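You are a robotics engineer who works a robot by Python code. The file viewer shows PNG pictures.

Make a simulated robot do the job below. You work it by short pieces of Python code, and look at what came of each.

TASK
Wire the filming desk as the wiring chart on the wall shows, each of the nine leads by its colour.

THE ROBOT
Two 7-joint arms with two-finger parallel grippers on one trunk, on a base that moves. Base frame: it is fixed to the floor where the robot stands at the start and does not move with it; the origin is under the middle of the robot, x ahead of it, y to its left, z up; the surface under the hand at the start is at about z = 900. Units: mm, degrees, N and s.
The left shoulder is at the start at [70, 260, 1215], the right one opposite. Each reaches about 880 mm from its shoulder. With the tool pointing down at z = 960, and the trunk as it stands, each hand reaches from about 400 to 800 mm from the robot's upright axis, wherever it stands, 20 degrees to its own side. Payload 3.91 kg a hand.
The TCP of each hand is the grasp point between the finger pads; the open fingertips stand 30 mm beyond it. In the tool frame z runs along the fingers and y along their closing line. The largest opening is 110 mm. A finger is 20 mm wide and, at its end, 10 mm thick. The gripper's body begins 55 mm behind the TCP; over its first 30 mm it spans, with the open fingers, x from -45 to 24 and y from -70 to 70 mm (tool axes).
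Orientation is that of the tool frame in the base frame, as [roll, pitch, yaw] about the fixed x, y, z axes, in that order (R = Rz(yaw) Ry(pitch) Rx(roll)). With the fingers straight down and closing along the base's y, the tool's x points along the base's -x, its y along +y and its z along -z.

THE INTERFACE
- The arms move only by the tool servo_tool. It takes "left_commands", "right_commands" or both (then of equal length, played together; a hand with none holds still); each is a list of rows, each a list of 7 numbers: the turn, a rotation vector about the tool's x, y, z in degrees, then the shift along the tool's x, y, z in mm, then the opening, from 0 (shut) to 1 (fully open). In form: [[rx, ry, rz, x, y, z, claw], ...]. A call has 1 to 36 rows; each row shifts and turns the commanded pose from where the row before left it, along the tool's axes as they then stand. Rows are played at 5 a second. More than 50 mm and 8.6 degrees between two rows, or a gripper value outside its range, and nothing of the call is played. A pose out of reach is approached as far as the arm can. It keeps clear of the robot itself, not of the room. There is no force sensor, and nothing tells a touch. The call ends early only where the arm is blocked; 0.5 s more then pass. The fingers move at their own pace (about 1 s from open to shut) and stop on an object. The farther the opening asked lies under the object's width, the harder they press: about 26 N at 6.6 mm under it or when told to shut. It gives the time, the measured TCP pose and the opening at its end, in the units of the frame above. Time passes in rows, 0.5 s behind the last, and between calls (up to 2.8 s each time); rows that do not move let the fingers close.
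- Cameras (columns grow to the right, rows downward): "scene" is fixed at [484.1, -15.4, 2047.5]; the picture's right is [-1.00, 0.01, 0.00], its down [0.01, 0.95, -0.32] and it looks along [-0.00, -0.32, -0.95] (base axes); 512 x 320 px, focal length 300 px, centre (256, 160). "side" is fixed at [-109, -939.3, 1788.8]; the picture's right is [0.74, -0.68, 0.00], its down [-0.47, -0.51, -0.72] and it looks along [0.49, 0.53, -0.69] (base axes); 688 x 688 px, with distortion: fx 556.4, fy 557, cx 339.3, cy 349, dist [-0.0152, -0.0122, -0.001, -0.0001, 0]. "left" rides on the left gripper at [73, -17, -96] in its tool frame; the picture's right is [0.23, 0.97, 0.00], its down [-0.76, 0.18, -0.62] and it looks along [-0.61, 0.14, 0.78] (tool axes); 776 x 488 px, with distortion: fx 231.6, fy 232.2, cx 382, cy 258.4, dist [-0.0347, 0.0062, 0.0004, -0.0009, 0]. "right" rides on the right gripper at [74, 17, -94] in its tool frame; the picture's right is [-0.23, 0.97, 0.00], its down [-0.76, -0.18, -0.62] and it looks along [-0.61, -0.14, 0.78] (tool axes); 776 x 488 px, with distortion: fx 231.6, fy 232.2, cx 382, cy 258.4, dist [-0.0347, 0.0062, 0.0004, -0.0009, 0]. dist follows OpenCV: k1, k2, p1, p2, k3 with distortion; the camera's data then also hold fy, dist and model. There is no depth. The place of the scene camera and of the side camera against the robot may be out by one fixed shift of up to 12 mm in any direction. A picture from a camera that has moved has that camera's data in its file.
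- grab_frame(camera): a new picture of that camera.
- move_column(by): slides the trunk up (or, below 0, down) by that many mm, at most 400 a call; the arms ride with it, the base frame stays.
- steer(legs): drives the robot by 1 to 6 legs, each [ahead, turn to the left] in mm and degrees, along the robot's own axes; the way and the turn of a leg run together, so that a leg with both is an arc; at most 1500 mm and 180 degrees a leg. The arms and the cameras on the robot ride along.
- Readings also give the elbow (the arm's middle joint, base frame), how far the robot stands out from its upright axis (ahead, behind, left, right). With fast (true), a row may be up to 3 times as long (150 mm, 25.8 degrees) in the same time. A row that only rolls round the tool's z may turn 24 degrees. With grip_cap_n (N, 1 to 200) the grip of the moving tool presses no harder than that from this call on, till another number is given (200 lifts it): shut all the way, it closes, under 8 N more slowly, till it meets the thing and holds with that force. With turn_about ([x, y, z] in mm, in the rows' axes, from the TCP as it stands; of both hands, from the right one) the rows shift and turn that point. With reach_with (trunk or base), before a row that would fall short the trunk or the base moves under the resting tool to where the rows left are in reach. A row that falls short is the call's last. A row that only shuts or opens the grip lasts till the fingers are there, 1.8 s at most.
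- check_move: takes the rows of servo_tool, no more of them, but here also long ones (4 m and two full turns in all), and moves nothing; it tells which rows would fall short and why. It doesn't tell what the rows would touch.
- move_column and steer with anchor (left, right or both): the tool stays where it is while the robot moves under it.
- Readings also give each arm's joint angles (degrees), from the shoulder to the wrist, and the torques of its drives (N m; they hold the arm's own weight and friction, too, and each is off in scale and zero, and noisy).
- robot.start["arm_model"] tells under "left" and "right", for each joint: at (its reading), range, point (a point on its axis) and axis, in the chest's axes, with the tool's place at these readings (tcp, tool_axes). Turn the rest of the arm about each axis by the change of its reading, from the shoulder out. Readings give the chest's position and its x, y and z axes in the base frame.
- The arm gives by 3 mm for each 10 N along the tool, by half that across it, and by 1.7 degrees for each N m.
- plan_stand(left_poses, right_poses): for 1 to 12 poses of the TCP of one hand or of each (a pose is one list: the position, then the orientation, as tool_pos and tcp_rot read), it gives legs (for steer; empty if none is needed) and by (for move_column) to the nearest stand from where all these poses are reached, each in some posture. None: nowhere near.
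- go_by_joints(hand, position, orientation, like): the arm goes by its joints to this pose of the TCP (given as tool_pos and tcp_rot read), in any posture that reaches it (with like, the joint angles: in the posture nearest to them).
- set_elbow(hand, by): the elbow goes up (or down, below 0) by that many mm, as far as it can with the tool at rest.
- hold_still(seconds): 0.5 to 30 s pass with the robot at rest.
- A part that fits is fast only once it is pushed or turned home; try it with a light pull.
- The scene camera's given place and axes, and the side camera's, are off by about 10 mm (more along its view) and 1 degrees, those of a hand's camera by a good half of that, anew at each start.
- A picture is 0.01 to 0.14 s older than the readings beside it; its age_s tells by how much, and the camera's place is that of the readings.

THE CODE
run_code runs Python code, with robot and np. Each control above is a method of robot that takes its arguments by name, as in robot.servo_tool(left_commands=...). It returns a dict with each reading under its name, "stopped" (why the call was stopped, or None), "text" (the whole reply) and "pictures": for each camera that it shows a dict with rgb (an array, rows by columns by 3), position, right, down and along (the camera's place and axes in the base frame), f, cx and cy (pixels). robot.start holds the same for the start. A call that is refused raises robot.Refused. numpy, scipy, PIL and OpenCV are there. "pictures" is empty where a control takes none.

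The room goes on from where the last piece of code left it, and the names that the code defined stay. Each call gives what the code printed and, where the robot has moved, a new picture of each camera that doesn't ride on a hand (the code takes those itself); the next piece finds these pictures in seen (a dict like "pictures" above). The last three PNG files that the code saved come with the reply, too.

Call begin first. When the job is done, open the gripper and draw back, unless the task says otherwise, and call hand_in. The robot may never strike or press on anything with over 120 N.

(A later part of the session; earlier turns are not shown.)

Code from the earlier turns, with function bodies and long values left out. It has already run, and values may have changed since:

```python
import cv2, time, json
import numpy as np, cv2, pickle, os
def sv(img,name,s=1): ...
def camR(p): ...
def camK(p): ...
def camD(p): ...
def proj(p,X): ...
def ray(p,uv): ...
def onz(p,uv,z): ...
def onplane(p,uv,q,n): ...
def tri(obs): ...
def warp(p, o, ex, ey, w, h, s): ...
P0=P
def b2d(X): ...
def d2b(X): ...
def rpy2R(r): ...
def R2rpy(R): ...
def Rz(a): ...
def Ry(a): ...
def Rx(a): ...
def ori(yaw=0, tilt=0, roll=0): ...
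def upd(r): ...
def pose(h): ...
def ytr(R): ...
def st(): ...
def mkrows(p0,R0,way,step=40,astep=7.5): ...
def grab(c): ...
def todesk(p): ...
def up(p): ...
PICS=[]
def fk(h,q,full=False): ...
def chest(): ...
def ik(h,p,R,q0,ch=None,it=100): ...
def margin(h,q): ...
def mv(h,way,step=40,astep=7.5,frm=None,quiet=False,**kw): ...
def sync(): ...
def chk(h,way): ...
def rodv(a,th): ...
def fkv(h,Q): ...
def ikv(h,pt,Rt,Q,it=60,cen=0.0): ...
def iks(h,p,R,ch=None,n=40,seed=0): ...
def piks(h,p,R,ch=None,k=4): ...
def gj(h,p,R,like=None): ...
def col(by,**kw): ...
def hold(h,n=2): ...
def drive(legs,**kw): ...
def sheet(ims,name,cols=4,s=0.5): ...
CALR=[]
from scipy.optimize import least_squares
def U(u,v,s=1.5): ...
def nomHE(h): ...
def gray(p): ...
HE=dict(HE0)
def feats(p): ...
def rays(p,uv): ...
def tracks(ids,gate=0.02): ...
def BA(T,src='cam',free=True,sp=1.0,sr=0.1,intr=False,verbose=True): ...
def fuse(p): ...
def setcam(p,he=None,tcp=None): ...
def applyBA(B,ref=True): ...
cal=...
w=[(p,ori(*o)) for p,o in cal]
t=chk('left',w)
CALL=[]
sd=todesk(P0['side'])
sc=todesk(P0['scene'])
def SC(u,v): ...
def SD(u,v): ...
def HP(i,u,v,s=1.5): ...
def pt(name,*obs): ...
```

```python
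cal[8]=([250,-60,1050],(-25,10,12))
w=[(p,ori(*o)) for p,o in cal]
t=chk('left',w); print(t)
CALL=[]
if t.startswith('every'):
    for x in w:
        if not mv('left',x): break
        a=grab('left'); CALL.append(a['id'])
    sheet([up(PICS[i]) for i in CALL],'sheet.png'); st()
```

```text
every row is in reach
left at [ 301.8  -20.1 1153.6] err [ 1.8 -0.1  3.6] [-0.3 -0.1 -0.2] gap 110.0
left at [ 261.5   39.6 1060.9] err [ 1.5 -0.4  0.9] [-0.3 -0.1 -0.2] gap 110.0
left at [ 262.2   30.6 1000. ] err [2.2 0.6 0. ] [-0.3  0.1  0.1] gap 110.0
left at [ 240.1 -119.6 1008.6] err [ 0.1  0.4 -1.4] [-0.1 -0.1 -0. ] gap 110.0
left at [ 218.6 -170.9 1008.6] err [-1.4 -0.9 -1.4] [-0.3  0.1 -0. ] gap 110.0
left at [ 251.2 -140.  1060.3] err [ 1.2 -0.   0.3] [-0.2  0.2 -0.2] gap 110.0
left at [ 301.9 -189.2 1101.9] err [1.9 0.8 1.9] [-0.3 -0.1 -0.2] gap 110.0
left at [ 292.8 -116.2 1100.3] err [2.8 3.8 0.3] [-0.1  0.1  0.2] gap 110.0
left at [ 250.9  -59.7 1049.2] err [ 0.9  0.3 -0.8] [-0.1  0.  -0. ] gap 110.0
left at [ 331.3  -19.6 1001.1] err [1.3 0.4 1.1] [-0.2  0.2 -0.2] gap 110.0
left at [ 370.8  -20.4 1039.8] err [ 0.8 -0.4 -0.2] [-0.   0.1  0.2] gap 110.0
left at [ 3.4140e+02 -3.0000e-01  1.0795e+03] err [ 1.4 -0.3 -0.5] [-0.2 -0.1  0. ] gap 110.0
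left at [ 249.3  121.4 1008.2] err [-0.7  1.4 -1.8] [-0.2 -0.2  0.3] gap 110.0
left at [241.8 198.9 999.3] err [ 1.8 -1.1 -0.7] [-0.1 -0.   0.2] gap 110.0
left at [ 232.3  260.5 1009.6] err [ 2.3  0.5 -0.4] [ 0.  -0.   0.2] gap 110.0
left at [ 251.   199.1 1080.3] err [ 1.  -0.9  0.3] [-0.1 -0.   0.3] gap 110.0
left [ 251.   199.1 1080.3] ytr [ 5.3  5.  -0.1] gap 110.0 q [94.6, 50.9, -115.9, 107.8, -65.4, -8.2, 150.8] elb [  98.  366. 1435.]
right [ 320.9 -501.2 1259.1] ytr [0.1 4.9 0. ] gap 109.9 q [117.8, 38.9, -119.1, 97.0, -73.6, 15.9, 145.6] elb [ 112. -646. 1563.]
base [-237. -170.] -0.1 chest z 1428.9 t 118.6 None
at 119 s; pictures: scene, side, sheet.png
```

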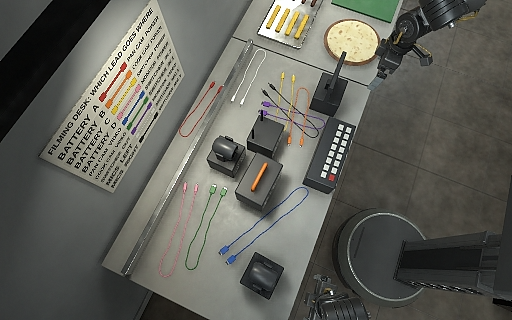

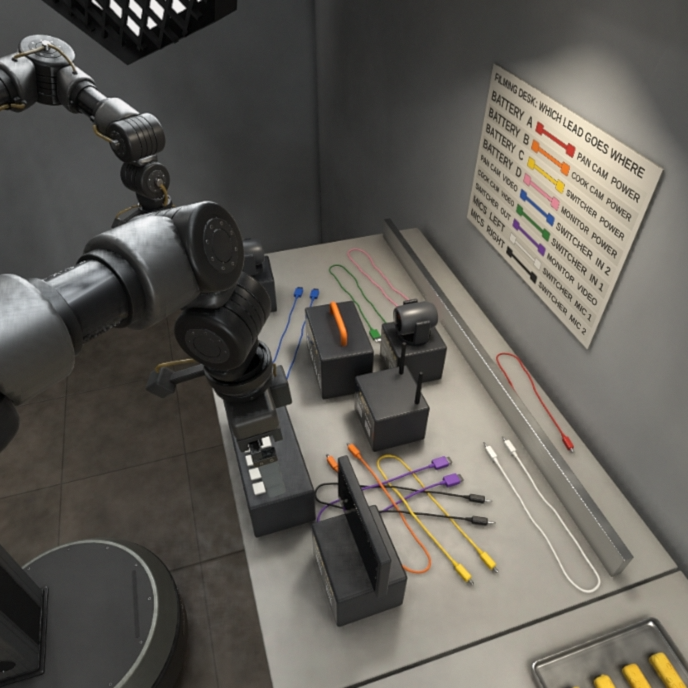

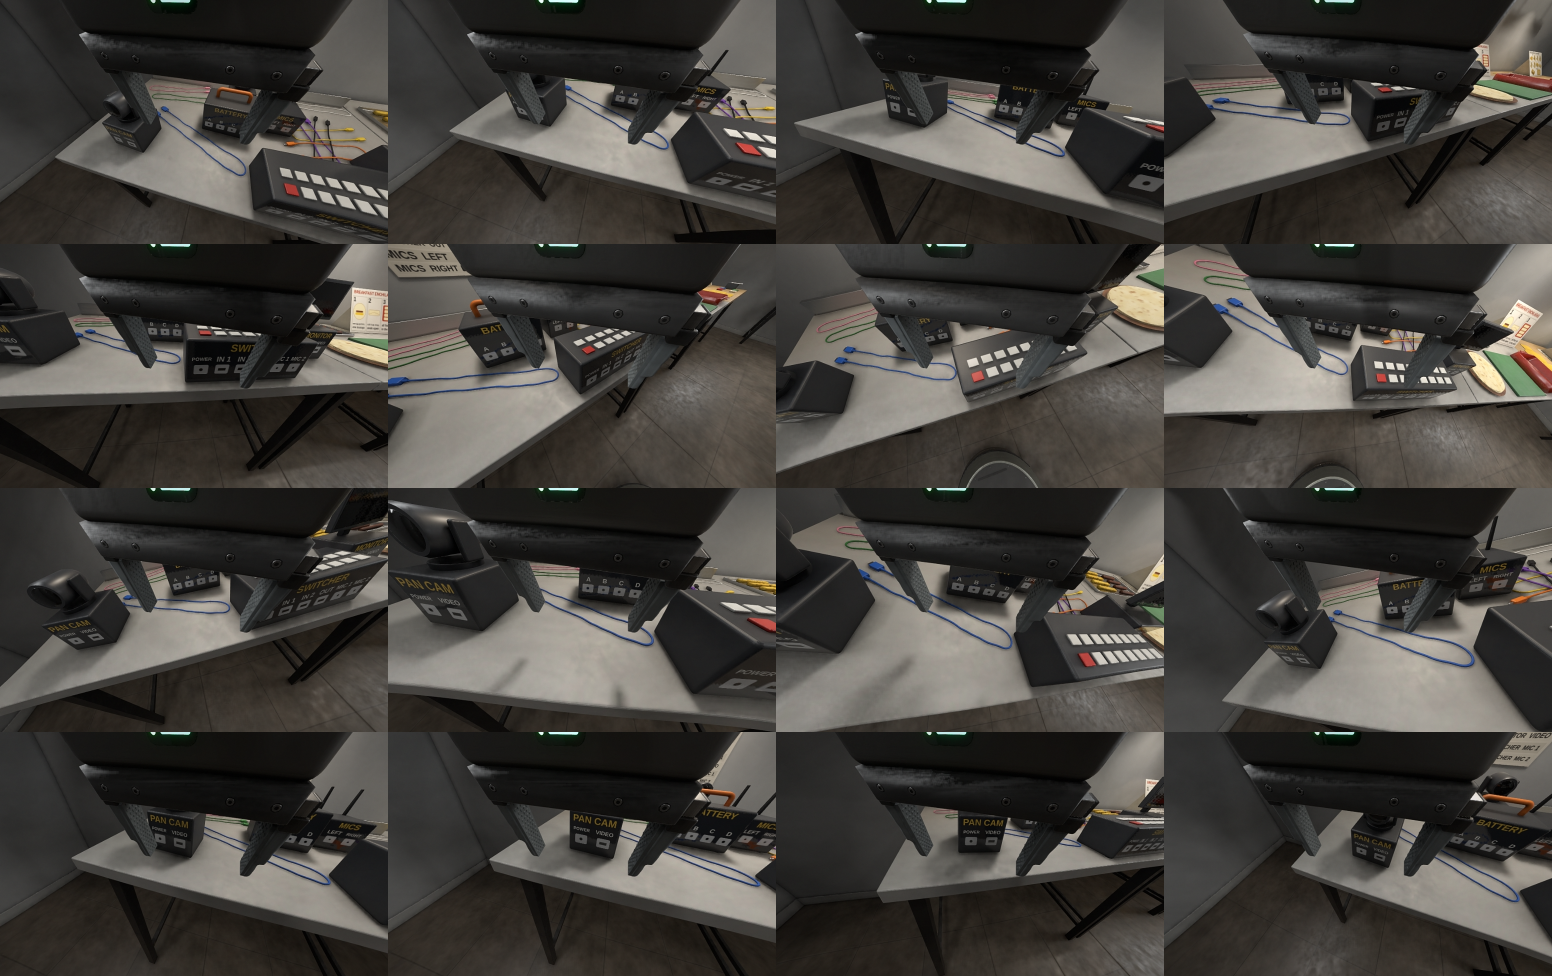

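```python
mv('left',[([250,100,1200],ori(-10,5)),([300,0,1220],ori(-10,5))])
mv('right',[([300,-450,1260],ori(10,0))])
drive([[240,0]]); st()
wl=[([520,50,1200],ori(-10,-20)),([620,60,1180],ori(-60,-15)),([680,0,1200],ori(-90,-15)),([650,-100,1220],ori(-20,-15)),([700,-20,1220],ori(-10,0)),([560,-60,1150],ori(-15,0))]
print(chk('left',wl))
wr=[([520,-400,1220],ori(10,-20)),([620,-420,1200],ori(60,-15)),([680,-380,1200],ori(90,-15)),([640,-350,1220],ori(20,-15)),([720,-400,1200],ori(10,0)),([540,-380,1150],ori(15,0))]
print(chk('right',wr))
```

```text
left at [ 3.0060e+02 -7.0000e-01  1.2215e+03] err [ 0.6 -0.7  1.5] [-0.2 -0.1  0.3] gap 110.0
right at [ 300.5 -450.5 1257.5] err [ 0.5 -0.5 -2.5] [-0.1  0.4  0.1] gap 109.9
base [   1. -167.] 0.0 None
left [ 5.4650e+02 -1.1000e+00  1.2186e+03] ytr [-9.6  4.5 -0.3] gap 110.0 q [110.1, 23.0, -110.4, 102.8, -71.9, 10.8, 159.6] elb [ 413.  213. 1540.]
right [ 548.4 -450.5 1255.7] ytr [10.2 -0.7  0.2] gap 109.9 q [119.0, 32.7, -120.0, 99.6, -73.0, 21.9, 143.3] elb [ 371. -611. 1573.]
base [   1. -167.] 0.0 chest z 1426.7 t 123.2 None
left hand would fall short: row 4, 5 (row 4: joint 3 at its end (1 is at the shoulder); short by 91.0 mm and 60.0 degrees; another posture of the arm reaches the last pose; with reach_with the robot looks for a place from which the rows are in reach)
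right hand would fall short: row 4 (row 4: joint 3, 5 at its end (1 is at the shoulder); short by 26.0 mm and 35.0 degrees; another posture of the arm reaches the last pose; with reach_with the robot looks for a place from which the rows are in reach)
at 123 s; pictures: scene, side
```

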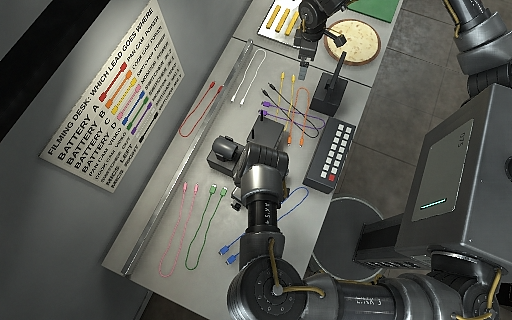

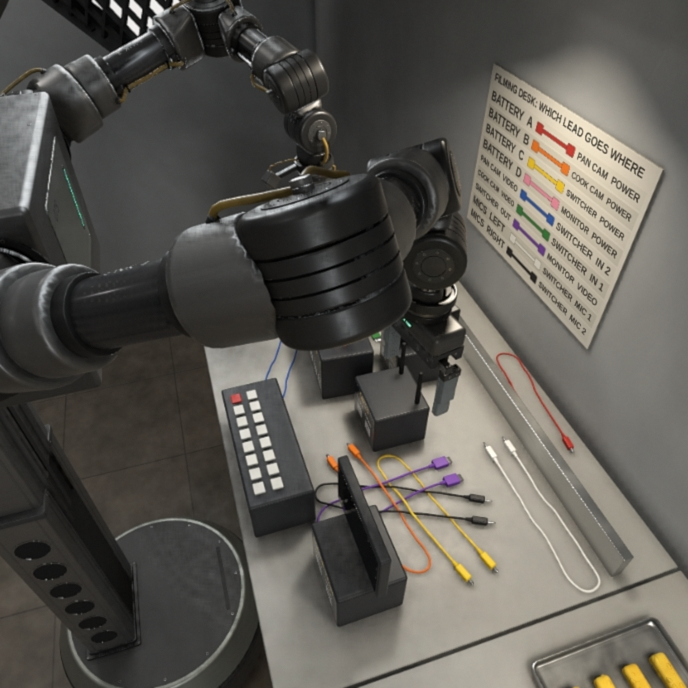

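```python
wl=[([520,50,1200],ori(-10,-20)),([620,60,1180],ori(-60,-15)),([680,0,1200],ori(-90,-15)),([600,-60,1200],ori(-45,-5)),([560,-60,1170],ori(-15,0))]
wr=[([520,-400,1220],ori(10,-20)),([620,-420,1200],ori(60,-15)),([680,-380,1200],ori(90,-15)),([620,-380,1200],ori(45,-5)),([700,-400,1200],ori(10,5)),([540,-380,1170],ori(15,0))]
SUR={}
for h,w in (('left',wl),('right',wr)):
    t=chk(h,w); print(t); SUR[h]=[]
    if t.startswith('every'):
        for x in w:
            if not mv(h,x): break
            a=grab(h); SUR[h].append(a['id'])
    if h=='left': mv(h,([520,80,1200],ori(-15,0)))
sheet([up(PICS[i]) for i in SUR['left']+SUR['right']],'sheet.png',3,0.66); st(); print(SUR)
```

```text
every row is in reach
left at [ 514.    49.6 1202.7] err [-6.  -0.4  2.7] [-0.1 -0.5 -0. ] gap 110.0
left at [ 614.    60.8 1182.6] err [-6.   0.8  2.6] [ 0.  -0.4 -0.1] gap 110.0
left at [ 674.3    2.4 1201.2] err [-5.7  2.4  1.2] [-0.2 -0.3 -0.2] gap 110.0
left at [ 594.9  -58.9 1204.4] err [-5.1  1.1  4.4] [ 0.1 -0.4  0.1] gap 110.0
left at [ 555.3  -58.8 1172.1] err [-4.7  1.2  2.1] [-0.1 -0.5  0.3] gap 110.0
left at [ 514.9   81.9 1200.8] err [-5.1  1.9  0.8] [-0.1 -0.5  0.3] gap 110.0
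every row is in reach
right at [ 513.  -399.8 1223.7] err [-7.   0.2  3.7] [ 0.  -0.1  0.1] gap 109.9
right at [ 614.5 -418.9 1203.2] err [-5.5  1.1  3.2] [-0.1 -0.3 -0.2] gap 109.9
right at [ 674.1 -379.4 1203.9] err [-5.9  0.6  3.9] [ 0.1 -0.3 -0. ] gap 109.9
right at [ 614.4 -379.9 1204. ] err [-5.6  0.1  4. ] [-0.3 -0.4 -0.3] gap 109.9
right at [ 694.6 -398.8 1204. ] err [-5.4  1.2  4. ] [ 0.1 -0.3 -0.1] gap 109.9
right at [ 535.6 -380.3 1173.1] err [-4.4 -0.3  3.1] [ 0.1 -0.6 -0.1] gap 109.9
left [ 515.8   79.9 1200.7] ytr [-14.8   0.6   0. ] gap 110.0 q [111.5, 32.8, -116.8, 107.9, -70.2, 12.1, 148.4] elb [ 391.  275. 1535.]
right [ 535.6 -380.3 1173.1] ytr [14.9  0.6 -0.1] gap 109.9 q [105.6, 26.6, -114.0, 101.1, -70.7, 9.9, 148.3] elb [ 414. -573. 1510.]
base [   1. -167.] 0.0 chest z 1426.6 t 143.5 None
{'left': [43, 44, 45, 46, 47], 'right': [48, 49, 50, 51, 52, 53]}
at 144 s; pictures: scene, side, sheet.png
```

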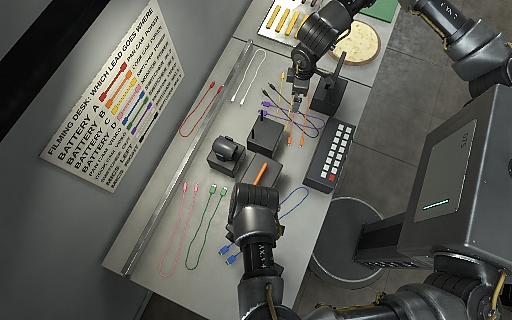

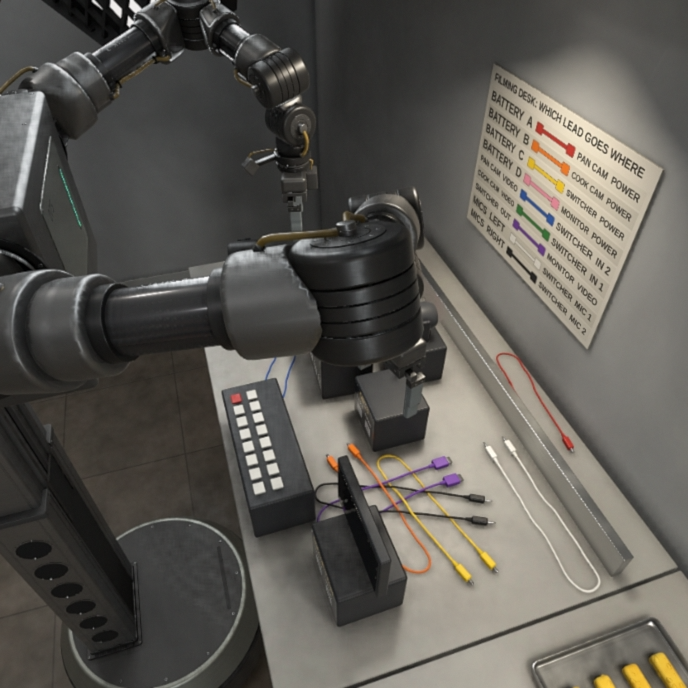

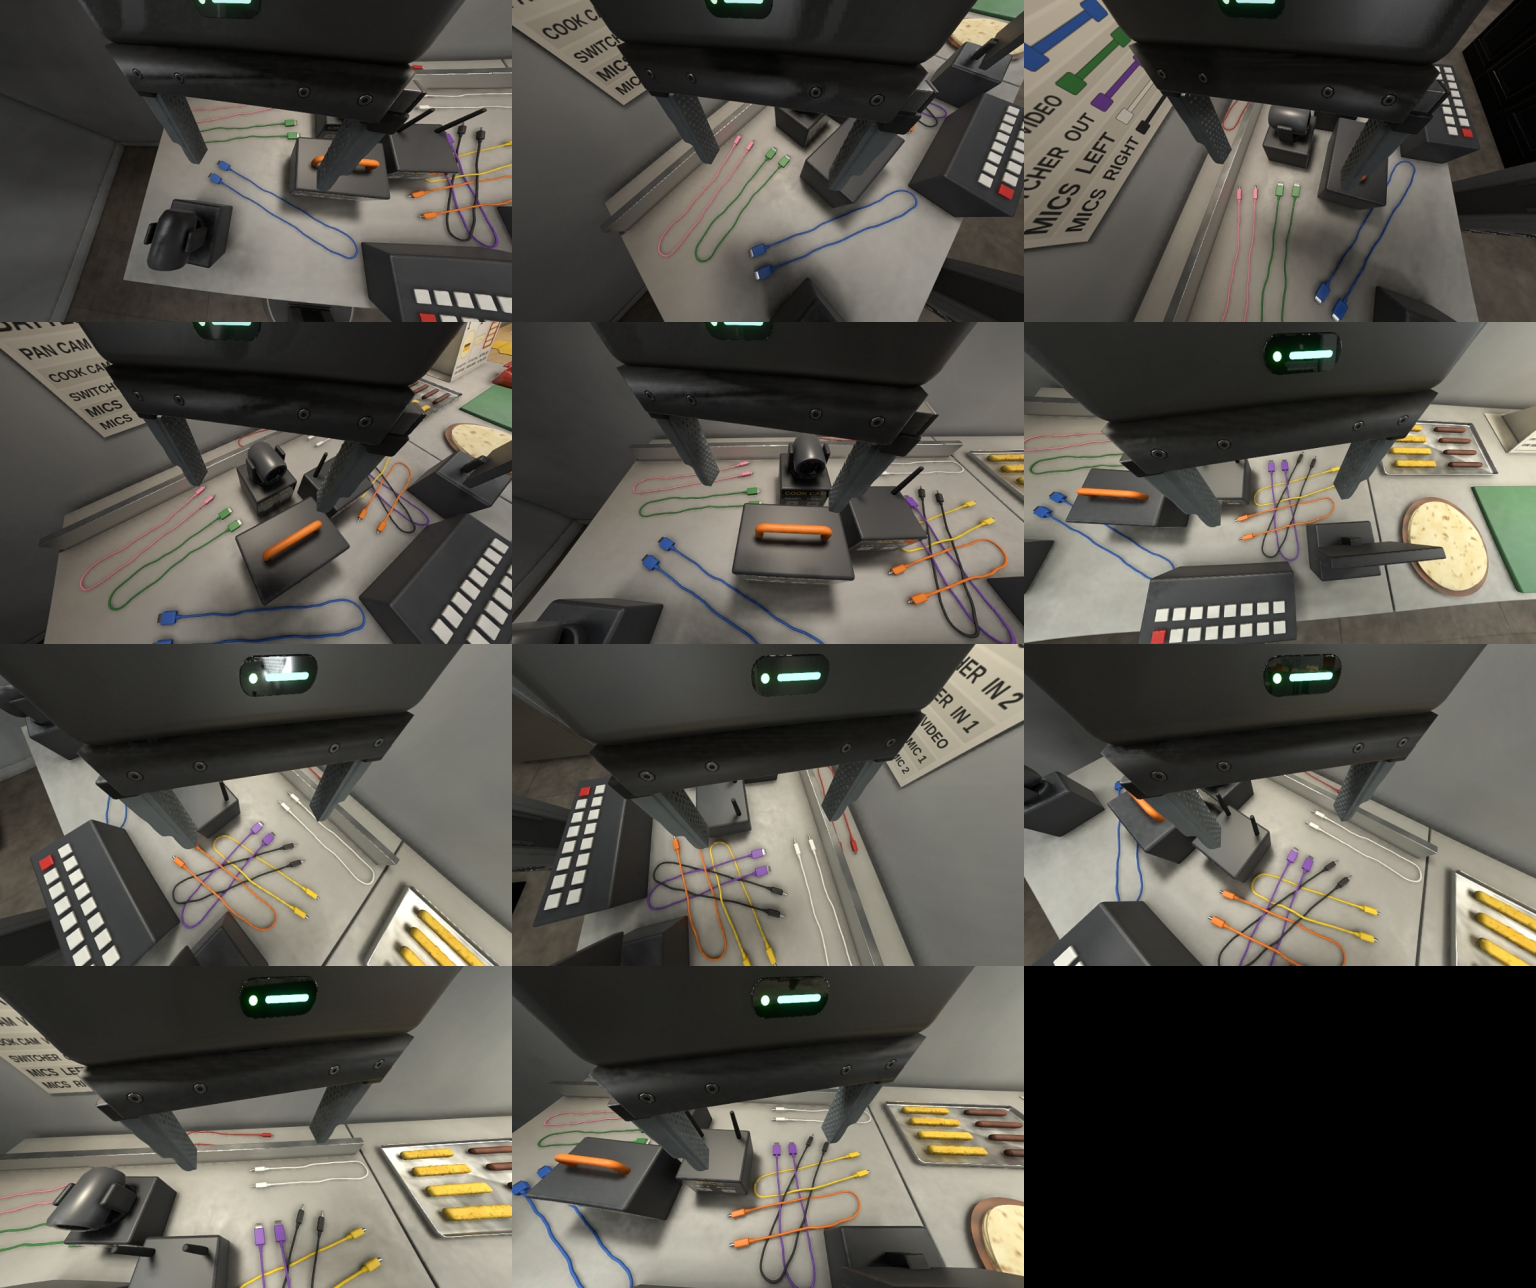

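```python
import warnings; warnings.filterwarnings('ignore')
HE0={h:nomHE(h)[:2] for h in('left','right')}; print(HE0['left'][0],HE0['right'][0])
for p in PICS: p.pop('ref',None)
HE['left']=HE0['left']
allids=[7,8,9]+CALR+CALL+SUR['left']+SUR['right']
t0=time.time()
TL=tracks(CALL+SUR['left'],0.03); BL=BA(TL,'tcp',True,0.45,0.045); applyBA(BL,False)
T=tracks(allids,0.012); print(len(T),sum(len(t[1]) for t in T),time.time()-t0)
B=BA(T,'tcp',True,0.45,0.045); applyBA(B); print(time.time()-t0)
X=B['X']; m=(X[:,2]>880)&(X[:,2]<925)&(X[:,0]>280)&(X[:,0]<900)&(np.abs(X[:,1]+170)<560)
print(np.round(np.sort(X[m,2]),1))
```

```text
[ 72.08022522 -18.47359843 -97.07439407] [ 74.7093968   16.51961581 -94.20755798]
tcp free True cost 837 med 0.179 
 g [[-2.12 -4.76 -0.4  -0.09  0.47  0.    0.    0.    0.    0.    0.    0.  ]] 
 sd [ 0.42  0.61  0.5   0.05  0.04  0.04 10.   10.   10.   10.   10.   10.  ] 
 d rms [0.41 0.36 0.34 0.04 0.02 0.04]
left [ 75.47 -21.44 -94.42]
752 3231 18.83224081993103
tcp free True cost 5602 med 0.196 
 g [[-2.240e+00 -3.840e+00 -6.300e-01 -1.000e-02  4.500e-01 -1.000e-02
   0.000e+00  0.000e+00  0.000e+00  0.000e+00  0.000e+00  0.000e+00]
 [-4.400e-01  1.041e+01  1.510e+00 -2.000e-01 -1.400e-01 -4.200e-01
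   0.000e+00  0.000e+00  0.000e+00  0.000e+00  0.000e+00  0.000e+00]] 
 sd [ 0.32  0.35  0.37  0.03  0.03  0.03 10.   10.   10.   10.   10.   10.
  0.29  0.31  0.38  0.03  0.03  0.03 10.   10.   10.   10.   10.   10.  ] 
 d rms [0.37 0.38 0.37 0.04 0.04 0.04]
left [ 74.88 -21.42 -95.18]
right [ 65.97  14.03 -99.51]
62.428656339645386
[889.5 895.4 895.5 895.5 896.9 897.6 897.6 897.7 897.9 898.  898.7 899.1
 899.5 899.9 899.9 900.  900.2 900.3 901.  901.5 901.5 901.6 901.8 901.9
 901.9 902.  902.1 902.3 902.6 902.6 902.7 902.7 902.7 902.8 902.8 903.
 903.  903.  903.1 903.4 903.5 903.6 903.7 903.7 903.7 903.7 903.8 903.9
 904.  904.  904.  904.  904.  904.1 904.2 904.4 904.5 904.8 904.9 904.9
 904.9 904.9 905.  905.1 905.1 905.1 905.2 905.2 905.3 905.4 905.4 905.5
 905.6 905.6 905.7 905.8 905.9 905.9 906.3 906.3 906.5 906.5 906.6 906.6
 906.7 906.9 906.9 907.  907.1 907.1 907.3 907.5 907.5 907.6 908.3 908.3
 908.4 908.6 908.7 908.9 909.  909.  909.5 910.3 910.5 911.  912.2 912.4
 912.5 912.7 912.8 912.9 913.3 913.5 913.8 913.9 915.7 916.9 918.2 922.6
 924.3]
at 144 s; pictures: none, as the robot has not moved
```

```python
def wp(p,o,ex,ey,w,h,s,mask=True):
    q=setcam(p) if p['cam'] in HE else p
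    a=warp(q,o,ex,ey,w,h,s)
    return a
def grid(a,s,x0,y0,dx,dy,step=50,color=(0,255,255)):
    a=a.copy(); H,W=a.shape[:2]
    xs=np.arange(np.ceil(min(x0,x0+dx*W/s)/step)*step,max(x0,x0+dx*W/s),step)
    ys=np.arange(np.ceil(min(y0,y0+dy*H/s)/step)*step,max(y0,y0+dy*H/s),step)
    for x in xs:
        i=int(round((x-x0)*dx*s)); cv2.putText(a,'%g'%x,(i-12,12),0,0.4,color,1)
        for y in ys:
            j=int(round((y-y0)*dy*s)); cv2.drawMarker(a,(i,j),color,cv2.MARKER_CROSS,5,1)
    for y in ys:
        j=int(round((y-y0)*dy*s)); cv2.putText(a,'%g'%y,(0,j+4),0,0.4,color,1)
    return a
def top(p,u0,u1,v0,v1,z=902,s=2,step=50,gam=1):
    if not isinstance(p,dict): p=PICS[p]
    a=wp(p,[u1,v1,z],[0,-1,0],[-1,0,0],v1-v0,u1-u0,s)
    if gam!=1: a=(255*(a/255.)**gam).astype(np.uint8)
    return grid(a,s,v1,u1,-1,-1,step) if step else a
sv(top(50,380,980,-760,-260,904,2.2),'a.png')
sv(top(53,380,850,-700,-260,904,2.5),'b.png')
sheet([top(45,450,850,-250,100,1000,2,gam=.6),top(47,450,850,-250,100,1020,2,gam=.6)],'c.png',2,1)
```

```text
at 144 s; pictures: a.png, b.png, c.png
```

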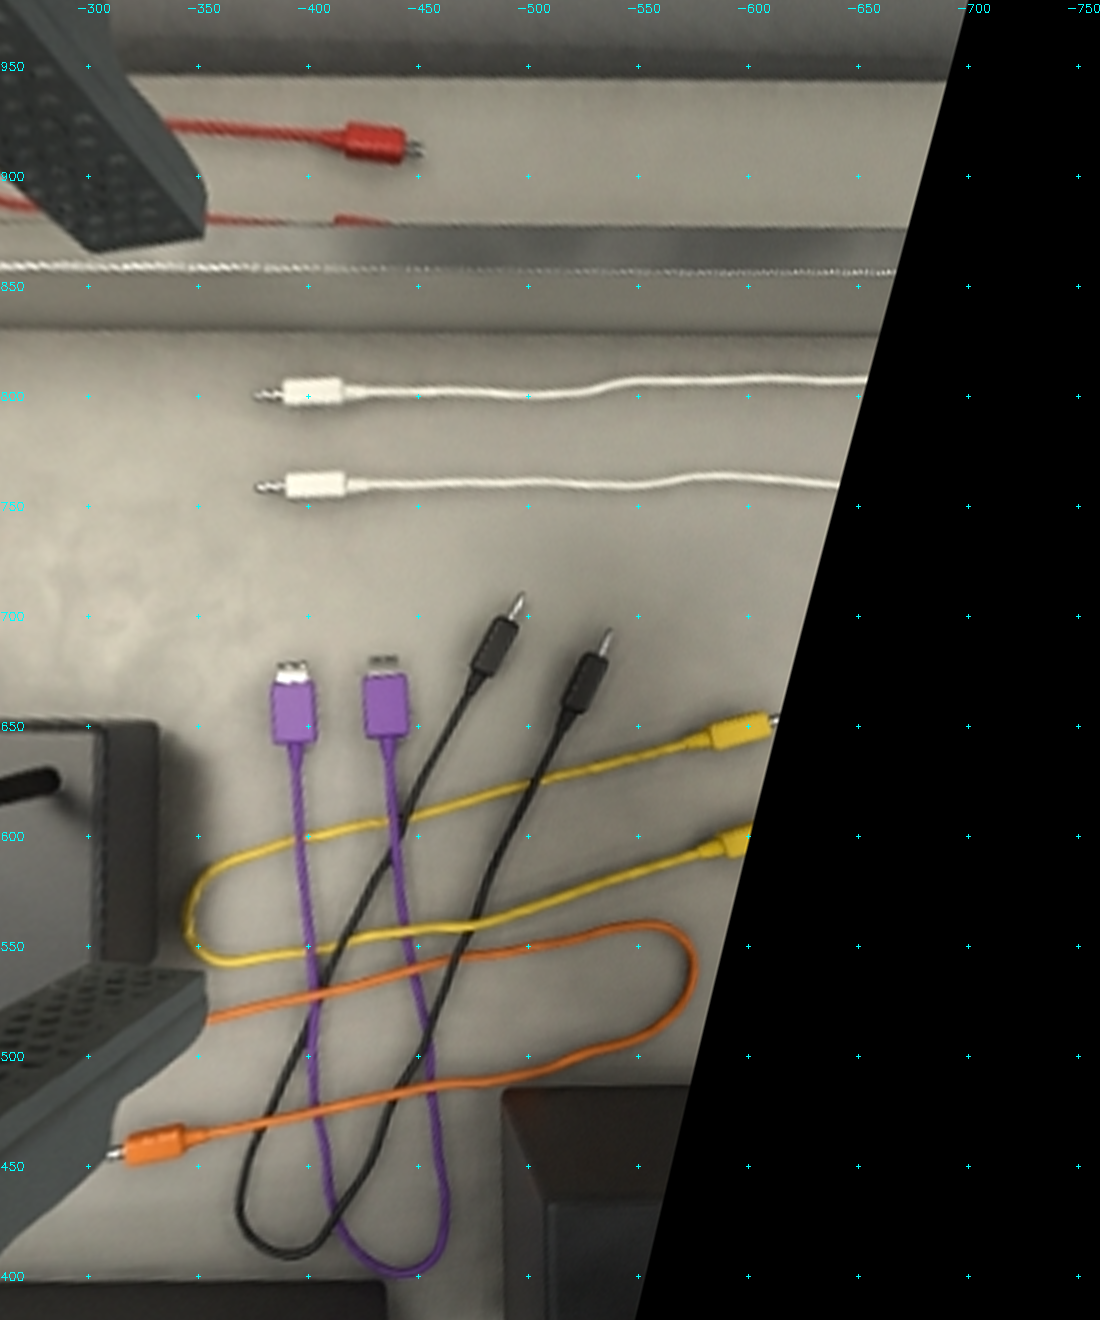

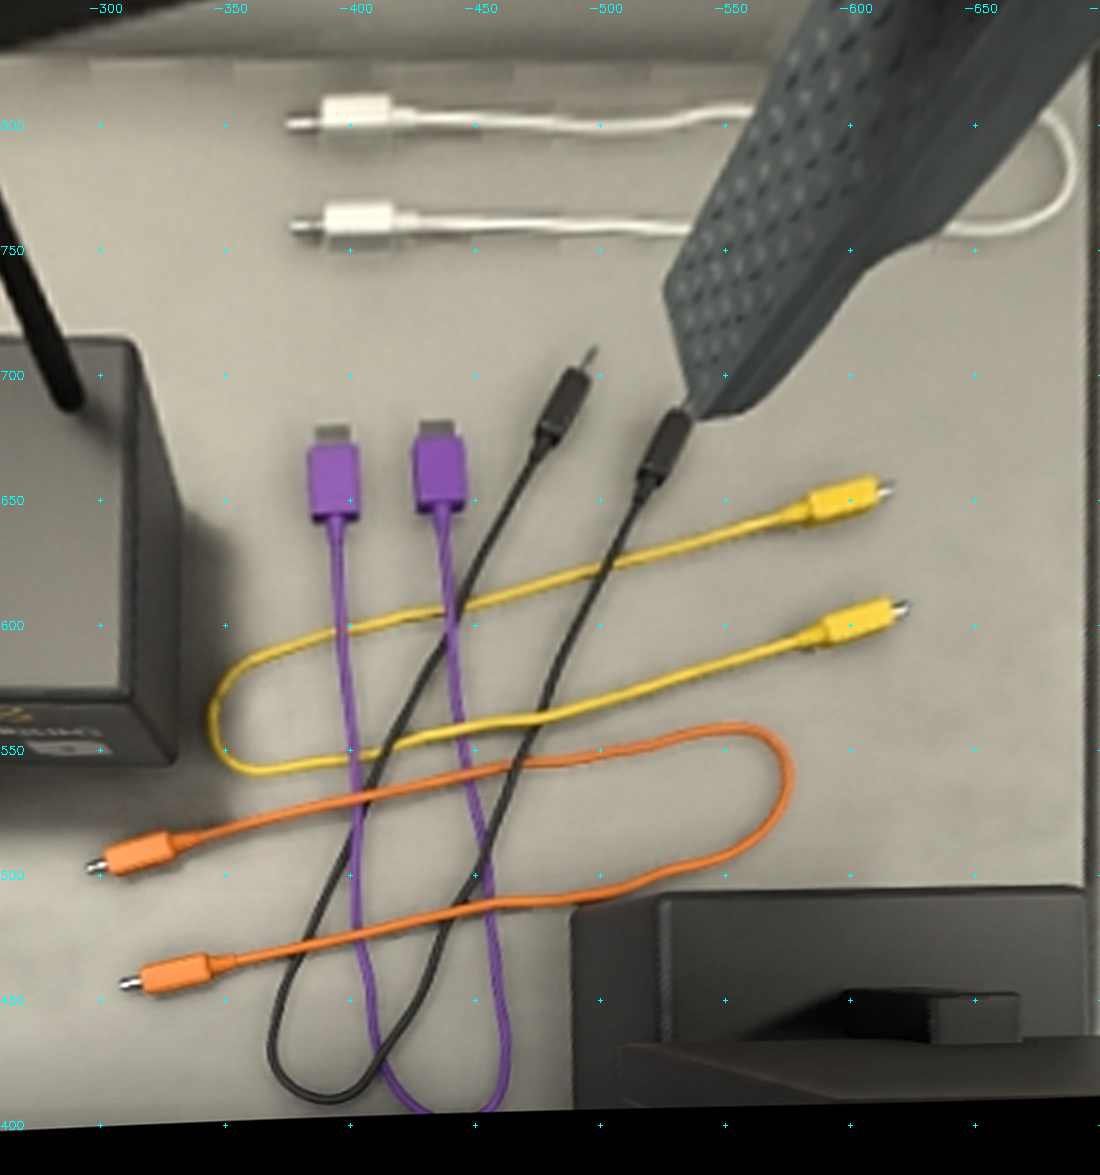

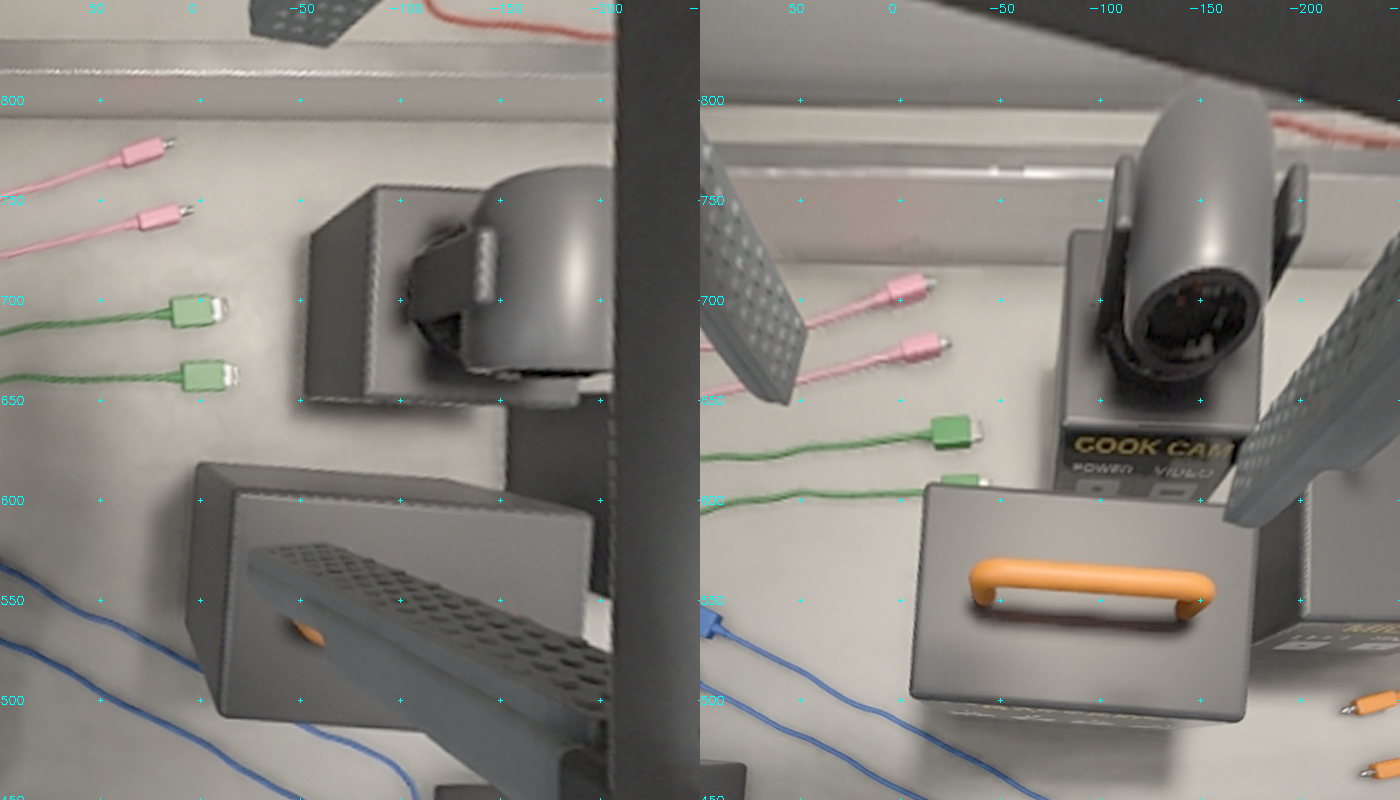

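```python
X=B['X']
FACE={}
def fitface(name,u,v0,v1,z0=910,z1=1015,tol=18):
    m=(np.abs(X[:,0]-u)<tol)&(X[:,1]>v0)&(X[:,1]<v1)&(X[:,2]>z0)&(X[:,2]<z1)
    Y=X[m]; vc=(v0+v1)/2
    if len(Y)<3: print(name,'few',len(Y)); return
    r=least_squares(lambda a:Y[:,0]-a[0]-a[1]*(Y[:,1]-vc),[np.median(Y[:,0]),0],loss='cauchy',f_scale=0.7)
    yaw=-np.degrees(np.arctan(r.x[1])); FACE[name]=dict(c=np.array([r.x[0],vc,900.]),yaw=yaw,w=v1-v0)
    print(name,len(Y),np.round(r.x[0],1),'yaw',round(yaw,2),'mad',np.round(np.median(np.abs(r.fun)),2))
fitface('sw',300,-435,-150,z1=985);fitface('bat',497,-175,-5);fitface('mic',545,-330,-205,z1=990);fitface('pan',362,155,265,z1=990);fitface('mon',388,-650,-490,z1=990);fitface('cook',652,-170,-65,z1=990)
def faxes(F):
    R=Rz(F['yaw']); return R[:,0],-R[:,1]   # inward normal, rightward
def fpt(F,a,z):
    n,r=faxes(F); return F['c']+r*a+np.array([0,0,z])
def fview(p,F,s=4,h=125,a0=None,a1=None,z0=0):
    if not isinstance(p,dict): p=PICS[p]
    a0=-F['w']/2-5 if a0 is None else a0; a1=F['w']/2+5 if a1 is None else a1
    n,r=faxes(F); return wp(p,fpt(F,a0,h),r,[0,0,-1],a1-a0,h-z0,s)
def gam(a,g=0.6): return (255*(a/255.)**g).astype(np.uint8)
sheet([gam(fview(i,FACE['sw'],5,100)) for i in (9,CALR[2],CALR[9])],'a.png',1,1)
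```

```text
sw 102 289.0 yaw 0.34 mad 0.39
bat 27 493.5 yaw -3.65 mad 0.73
mic 10 544.3 yaw 0.42 mad 0.31
pan 24 361.2 yaw -4.65 mad 0.36
mon 11 378.2 yaw -0.82 mad 0.81
cook few 0
at 144 s; pictures: a.png
```

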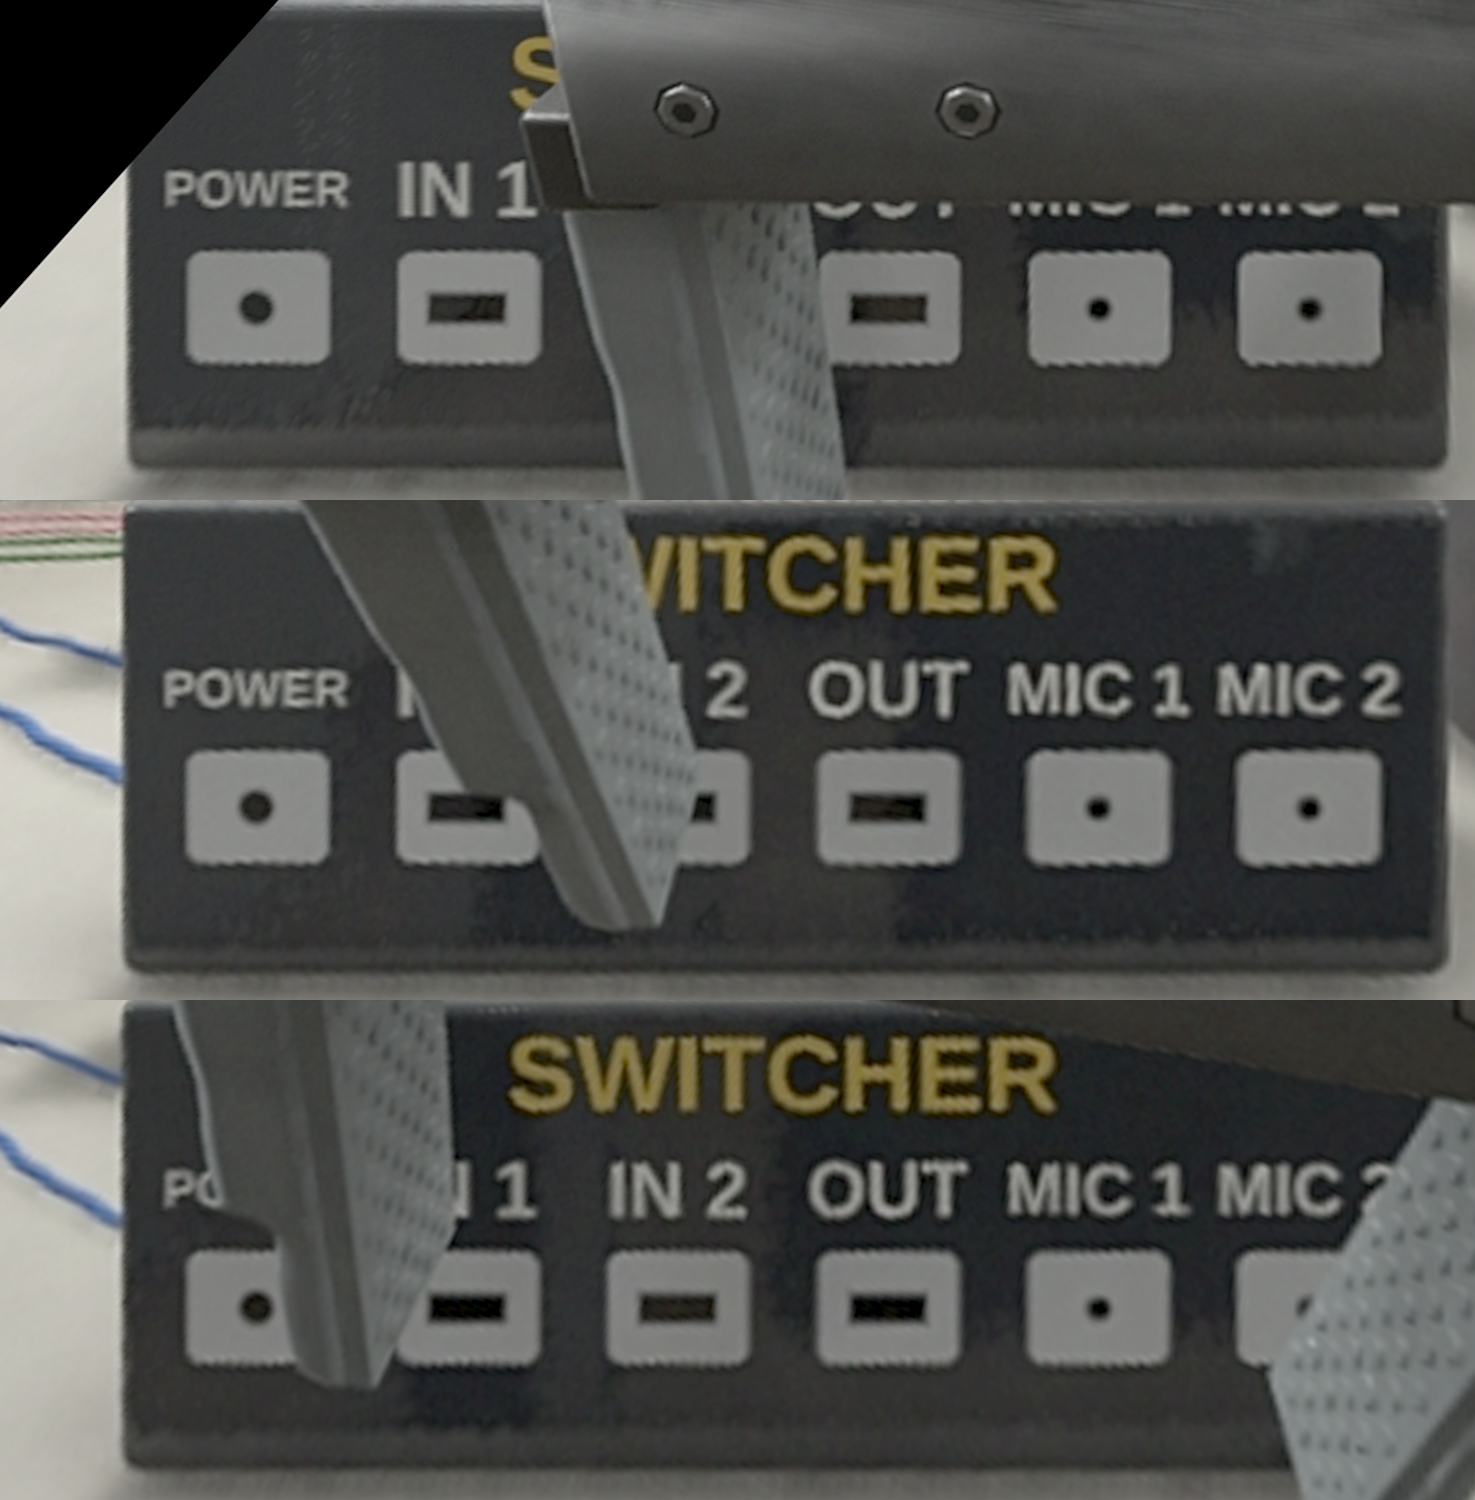

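```python
def toolcam(p):
    return setcam(p,HE[p['cam']],(np.zeros(3),np.eye(3)))
def crop(p,uv,r=(60,45),s=6,marks=(),lines=(),g=0.7):
    # upright, enlarged crop about pixel uv; marks and lines in raw pixels
    W,H=int(2*r[0]*s),int(2*r[1]*s)
    M=np.array([[-1/s,0,uv[0]+r[0]],[0,-1/s,uv[1]+r[1]]])
    a=gam(cv2.warpAffine(p['rgb'],M,(W,H),flags=cv2.INTER_CUBIC|cv2.WARP_INVERSE_MAP),g)
    f=lambda q:(int(round((uv[0]+r[0]-q[0])*s*16)),int(round((uv[1]+r[1]-q[1])*s*16)))
    for q in marks:
        if np.isfinite(q).all(): cv2.circle(a,f(q),3*16,(255,0,0),1,cv2.LINE_AA,4)
    for l in lines:
        if np.isfinite(l[0]).all() and np.isfinite(l[1]).all(): cv2.line(a,f(l[0]),f(l[1]),l[2] if len(l)>2 else (0,255,0),1,cv2.LINE_AA,4)
    return a
def fingerlines(p,gap):
    c=toolcam(p); L=[]
    for sy in(1,-1):
        q=proj(c,[[10,sy*gap/2,-30],[10,sy*gap/2,30],[-10,sy*gap/2,30],[-10,sy*gap/2,-30]])
        L+=[(q[i],q[i+1]) for i in range(3)]
    return L
mv('right',([720,-420,1080],ori(20,0))); mv('left',([480,70,1100],ori(-20,-10)))
FP={'left':[],'right':[]}; ims=[]
for h in FP:
    for g in (1,0.4,0.12):
        mv(h,[(None,None,g)]*2); p=grab(h); FP[h].append(p['id'])
        ims.append(crop(p,proj(toolcam(p),[0,0,15]),(125,62),3,lines=fingerlines(p,p['gap'])))
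    mv(h,[(None,None,1)])
sheet([ims[i] for i in (0,3,1,4,2,5)],'a.png',2,1)
```

```text
right at [ 714.3 -419.  1084.2] err [-5.7  1.   4.2] [ 0.2 -0.3  0. ] gap 109.9
left at [ 475.8   71.2 1100.3] err [-4.2  1.2  0.3] [-0.3 -0.5  0. ] gap 110.0
left at [ 475.7   71.3 1099.9] err [-4.3  1.3 -0.1] [-0.3 -0.5  0.1] gap 110.0
left at [ 474.2   71.2 1100.4] err [-5.8  1.2  0.4] [-0.3 -0.5  0.1] gap 44.1
left at [ 475.    72.3 1100.9] err [-5.   2.3  0.9] [-0.3 -0.5  0.1] gap 13.5
left at [ 474.7   71.8 1099.7] err [-5.3  1.8 -0.3] [-0.3 -0.5  0.1] gap 109.6
right at [ 713.7 -418.5 1084.1] err [-6.3  1.5  4.1] [ 0.2 -0.3  0. ] gap 109.9
right at [ 713.9 -418.5 1084.5] err [-6.1  1.5  4.5] [ 0.2 -0.3  0. ] gap 43.6
right at [ 712.2 -417.9 1085.1] err [-7.8  2.1  5.1] [ 0.2 -0.3  0. ] gap 13.4
right at [ 713.3 -416.8 1082.9] err [-6.7  3.2  2.9] [ 0.2 -0.3  0. ] gap 109.8
at 156 s; pictures: scene, side, a.png
```

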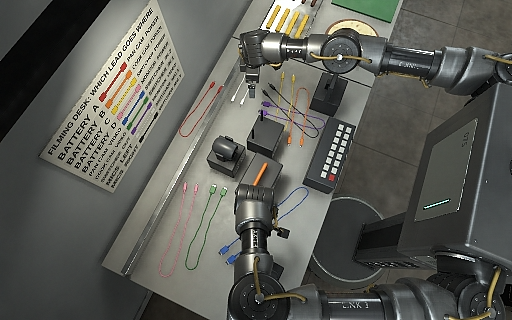

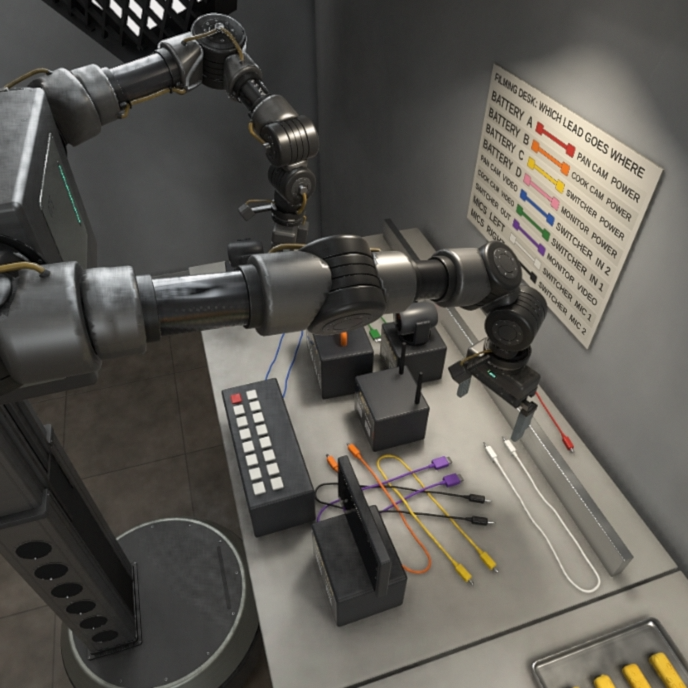

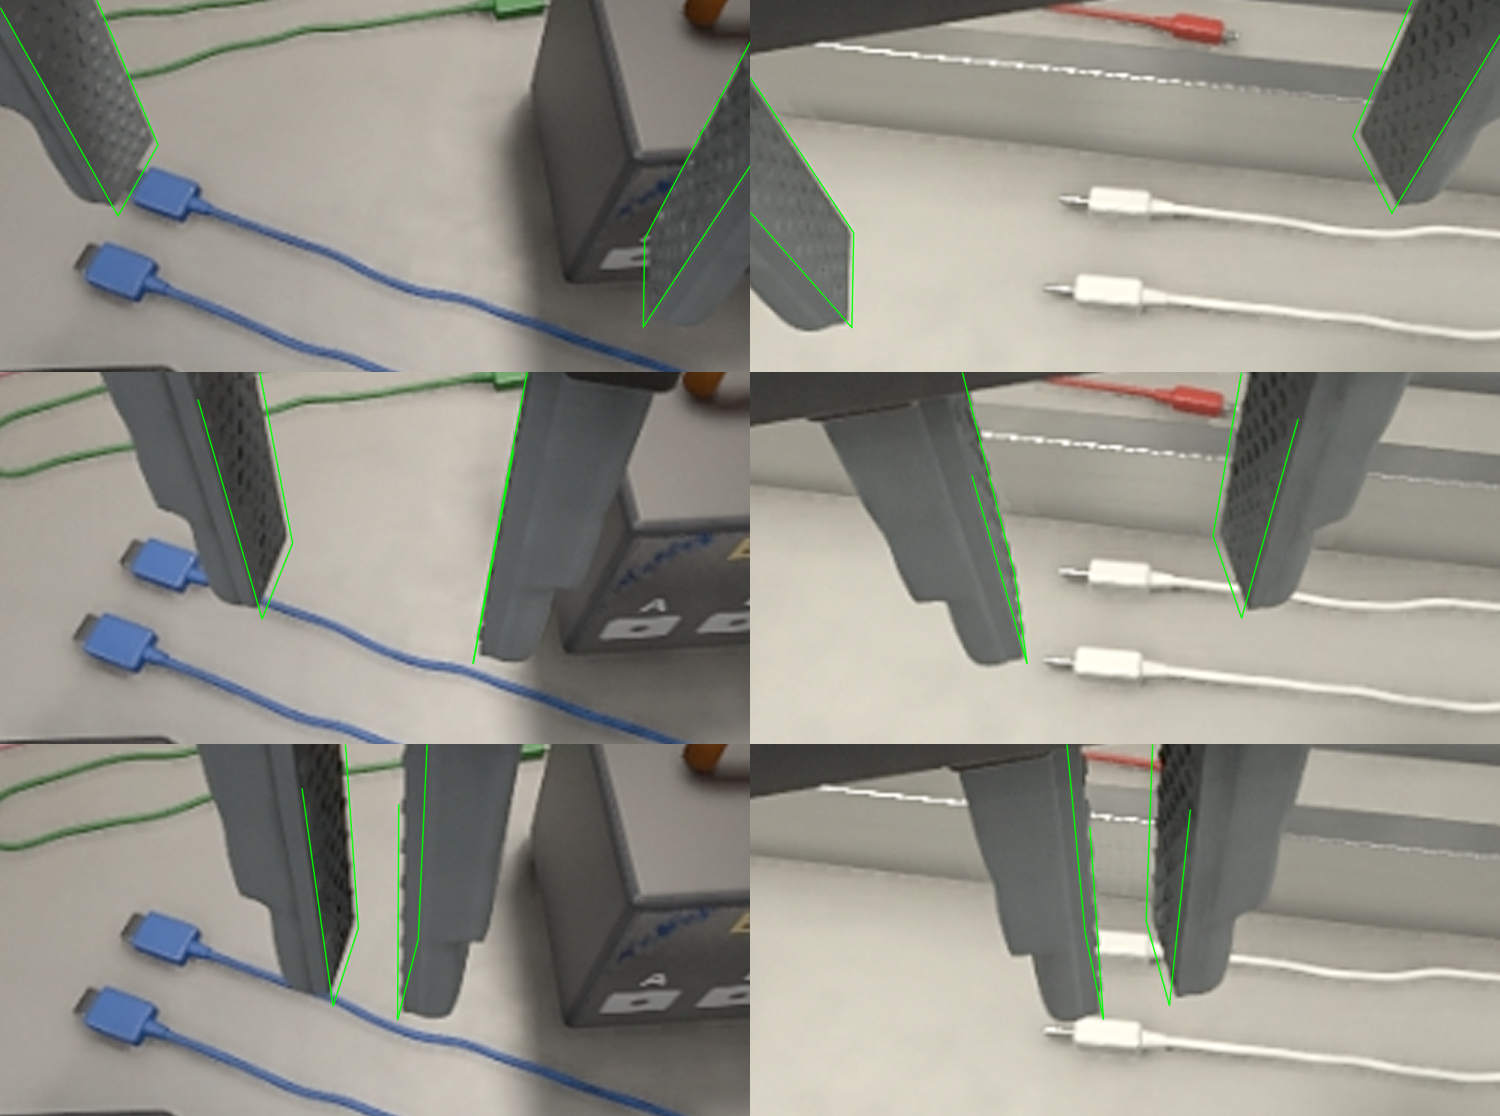

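```python
ims=[]
for n,ii in (('pan',[CALL[13],CALL[14]]),('bat',[CALL[9],CALL[10]]),('mic',[CALR[13],CALL[11]]),('mon',[CALR[4],CALR[5]])):
    for i in ii: ims.append(gam(fview(i,FACE[n],3,130,-100,100,-5)))
sheet(ims,'a.png',2,1)
sheet([top(43,250,850,-250,400,1000,1.2,gam=.6),top(48,250,850,-750,-100,1000,1.2,gam=.6)],'b.png',2,1)
ch=lambda u,v,z,a=0:(np.array([u,v,z],float),Rz(a))
for nm,h,p,yaw,c in [('blue','left',[590,175,932],60,ch(0,-167,1426)),('blue','right',[590,175,932],60,ch(100,-167,1326)),('pan','left',[320,190,962],-5,ch(-100,-167,1426)),('pan','left',[320,190,962],-5,ch(0,-167,1426)),('in2','left',[260,-272,962],0,ch(-200,-167,1426)),('in2','right',[260,-272,962],0,ch(-200,-167,1426))]:
    print(nm,h,c[0]); piks(h,p,ori(yaw,15),c,5)
```

```text
blue left [   0. -167. 1426.]
   26.0 [ 30.  13.  -4.  67. -54. -89. 112.] elb [ 283.  178. 1123.]
   25.0 [ 28.   8. -17.  70.  45. -90.  27.] elb [ 272.  137. 1107.]
   24.0 [ 27.  12.  -4.  72. -34. -91.  93.] elb [ 267.  168. 1110.]
   24.0 [ 26.   9. -15.  73.  30. -91.  41.] elb [ 263.  147. 1103.]
   17.0 [ 34.  16.  -8.  63. -67. -85. 127.] elb [ 300.  191. 1140.]
blue right [ 100. -167. 1326.]
pan left [-100. -167. 1426.]
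   30.0 [ 61.  59. -98. 114. -52. -36. 128.] elb [ 163.  401. 1315.]
   14.0 [   1.   -5.   21.  115.    9. -101.  -35.] elb [   3.   71. 1048.]
   14.0 [  -1.    0.   13.  115.   24. -101.  -41.] elb [  -3.  101. 1047.]
   5.0 [ 88. -10. 140. 114.  47. -35. 167.] elb [ 345.   47. 1387.]
pan left [   0. -167. 1426.]
   16.0 [ 34.  66. -75. 128. -56. -49. 127.] elb [ 179.  427. 1281.]
   16.0 [  54.   66. -101.  128.  -45.  -48.  128.] elb [ 213.  427. 1314.]
   13.0 [ -15.    4.    7.  128.   43. -102.  -52.] elb [  -0.  122. 1054.]
   10.0 [ 79.  -5. 137. 128.  67. -49. 141.] elb [ 437.   81. 1331.]
in2 left [-200. -167. 1426.]
   10.0 [ 25. -13. -55.  79.   6. -95.  51.] elb [  37.  -18. 1104.]
   9.0 [ 25. -14. -59.  78.  21. -95.  39.] elb [  38.  -22. 1105.]
   9.0 [ 25. -14. -48.  78. -22. -95.  72.] elb [  40.  -20. 1106.]
   5.0 [ 61. -15. -91.  64. -79. -43. 165.] elb [ 181.  -36. 1252.]
in2 right [-200. -167. 1426.]
   16.0 [ 10.   4. -32. 106.   3. -99.  30.] elb [ -39. -435. 1058.]
   15.0 [   8.    1.  -25.  106.  -14. -100.   38.] elb [ -47. -417. 1056.]
   15.0 [  12.    6.  -39.  105.   18. -100.   21.] elb [ -27. -449. 1061.]
   2.0 [ 62.  17. -92.  99. -81. -43. 170.] elb [ 197. -507. 1251.]
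   2.0 [  92.   -2. -145.  104.  -38.  -25. -169.] elb [ 248. -397. 1414.]
at 156 s; pictures: a.png, b.png
```

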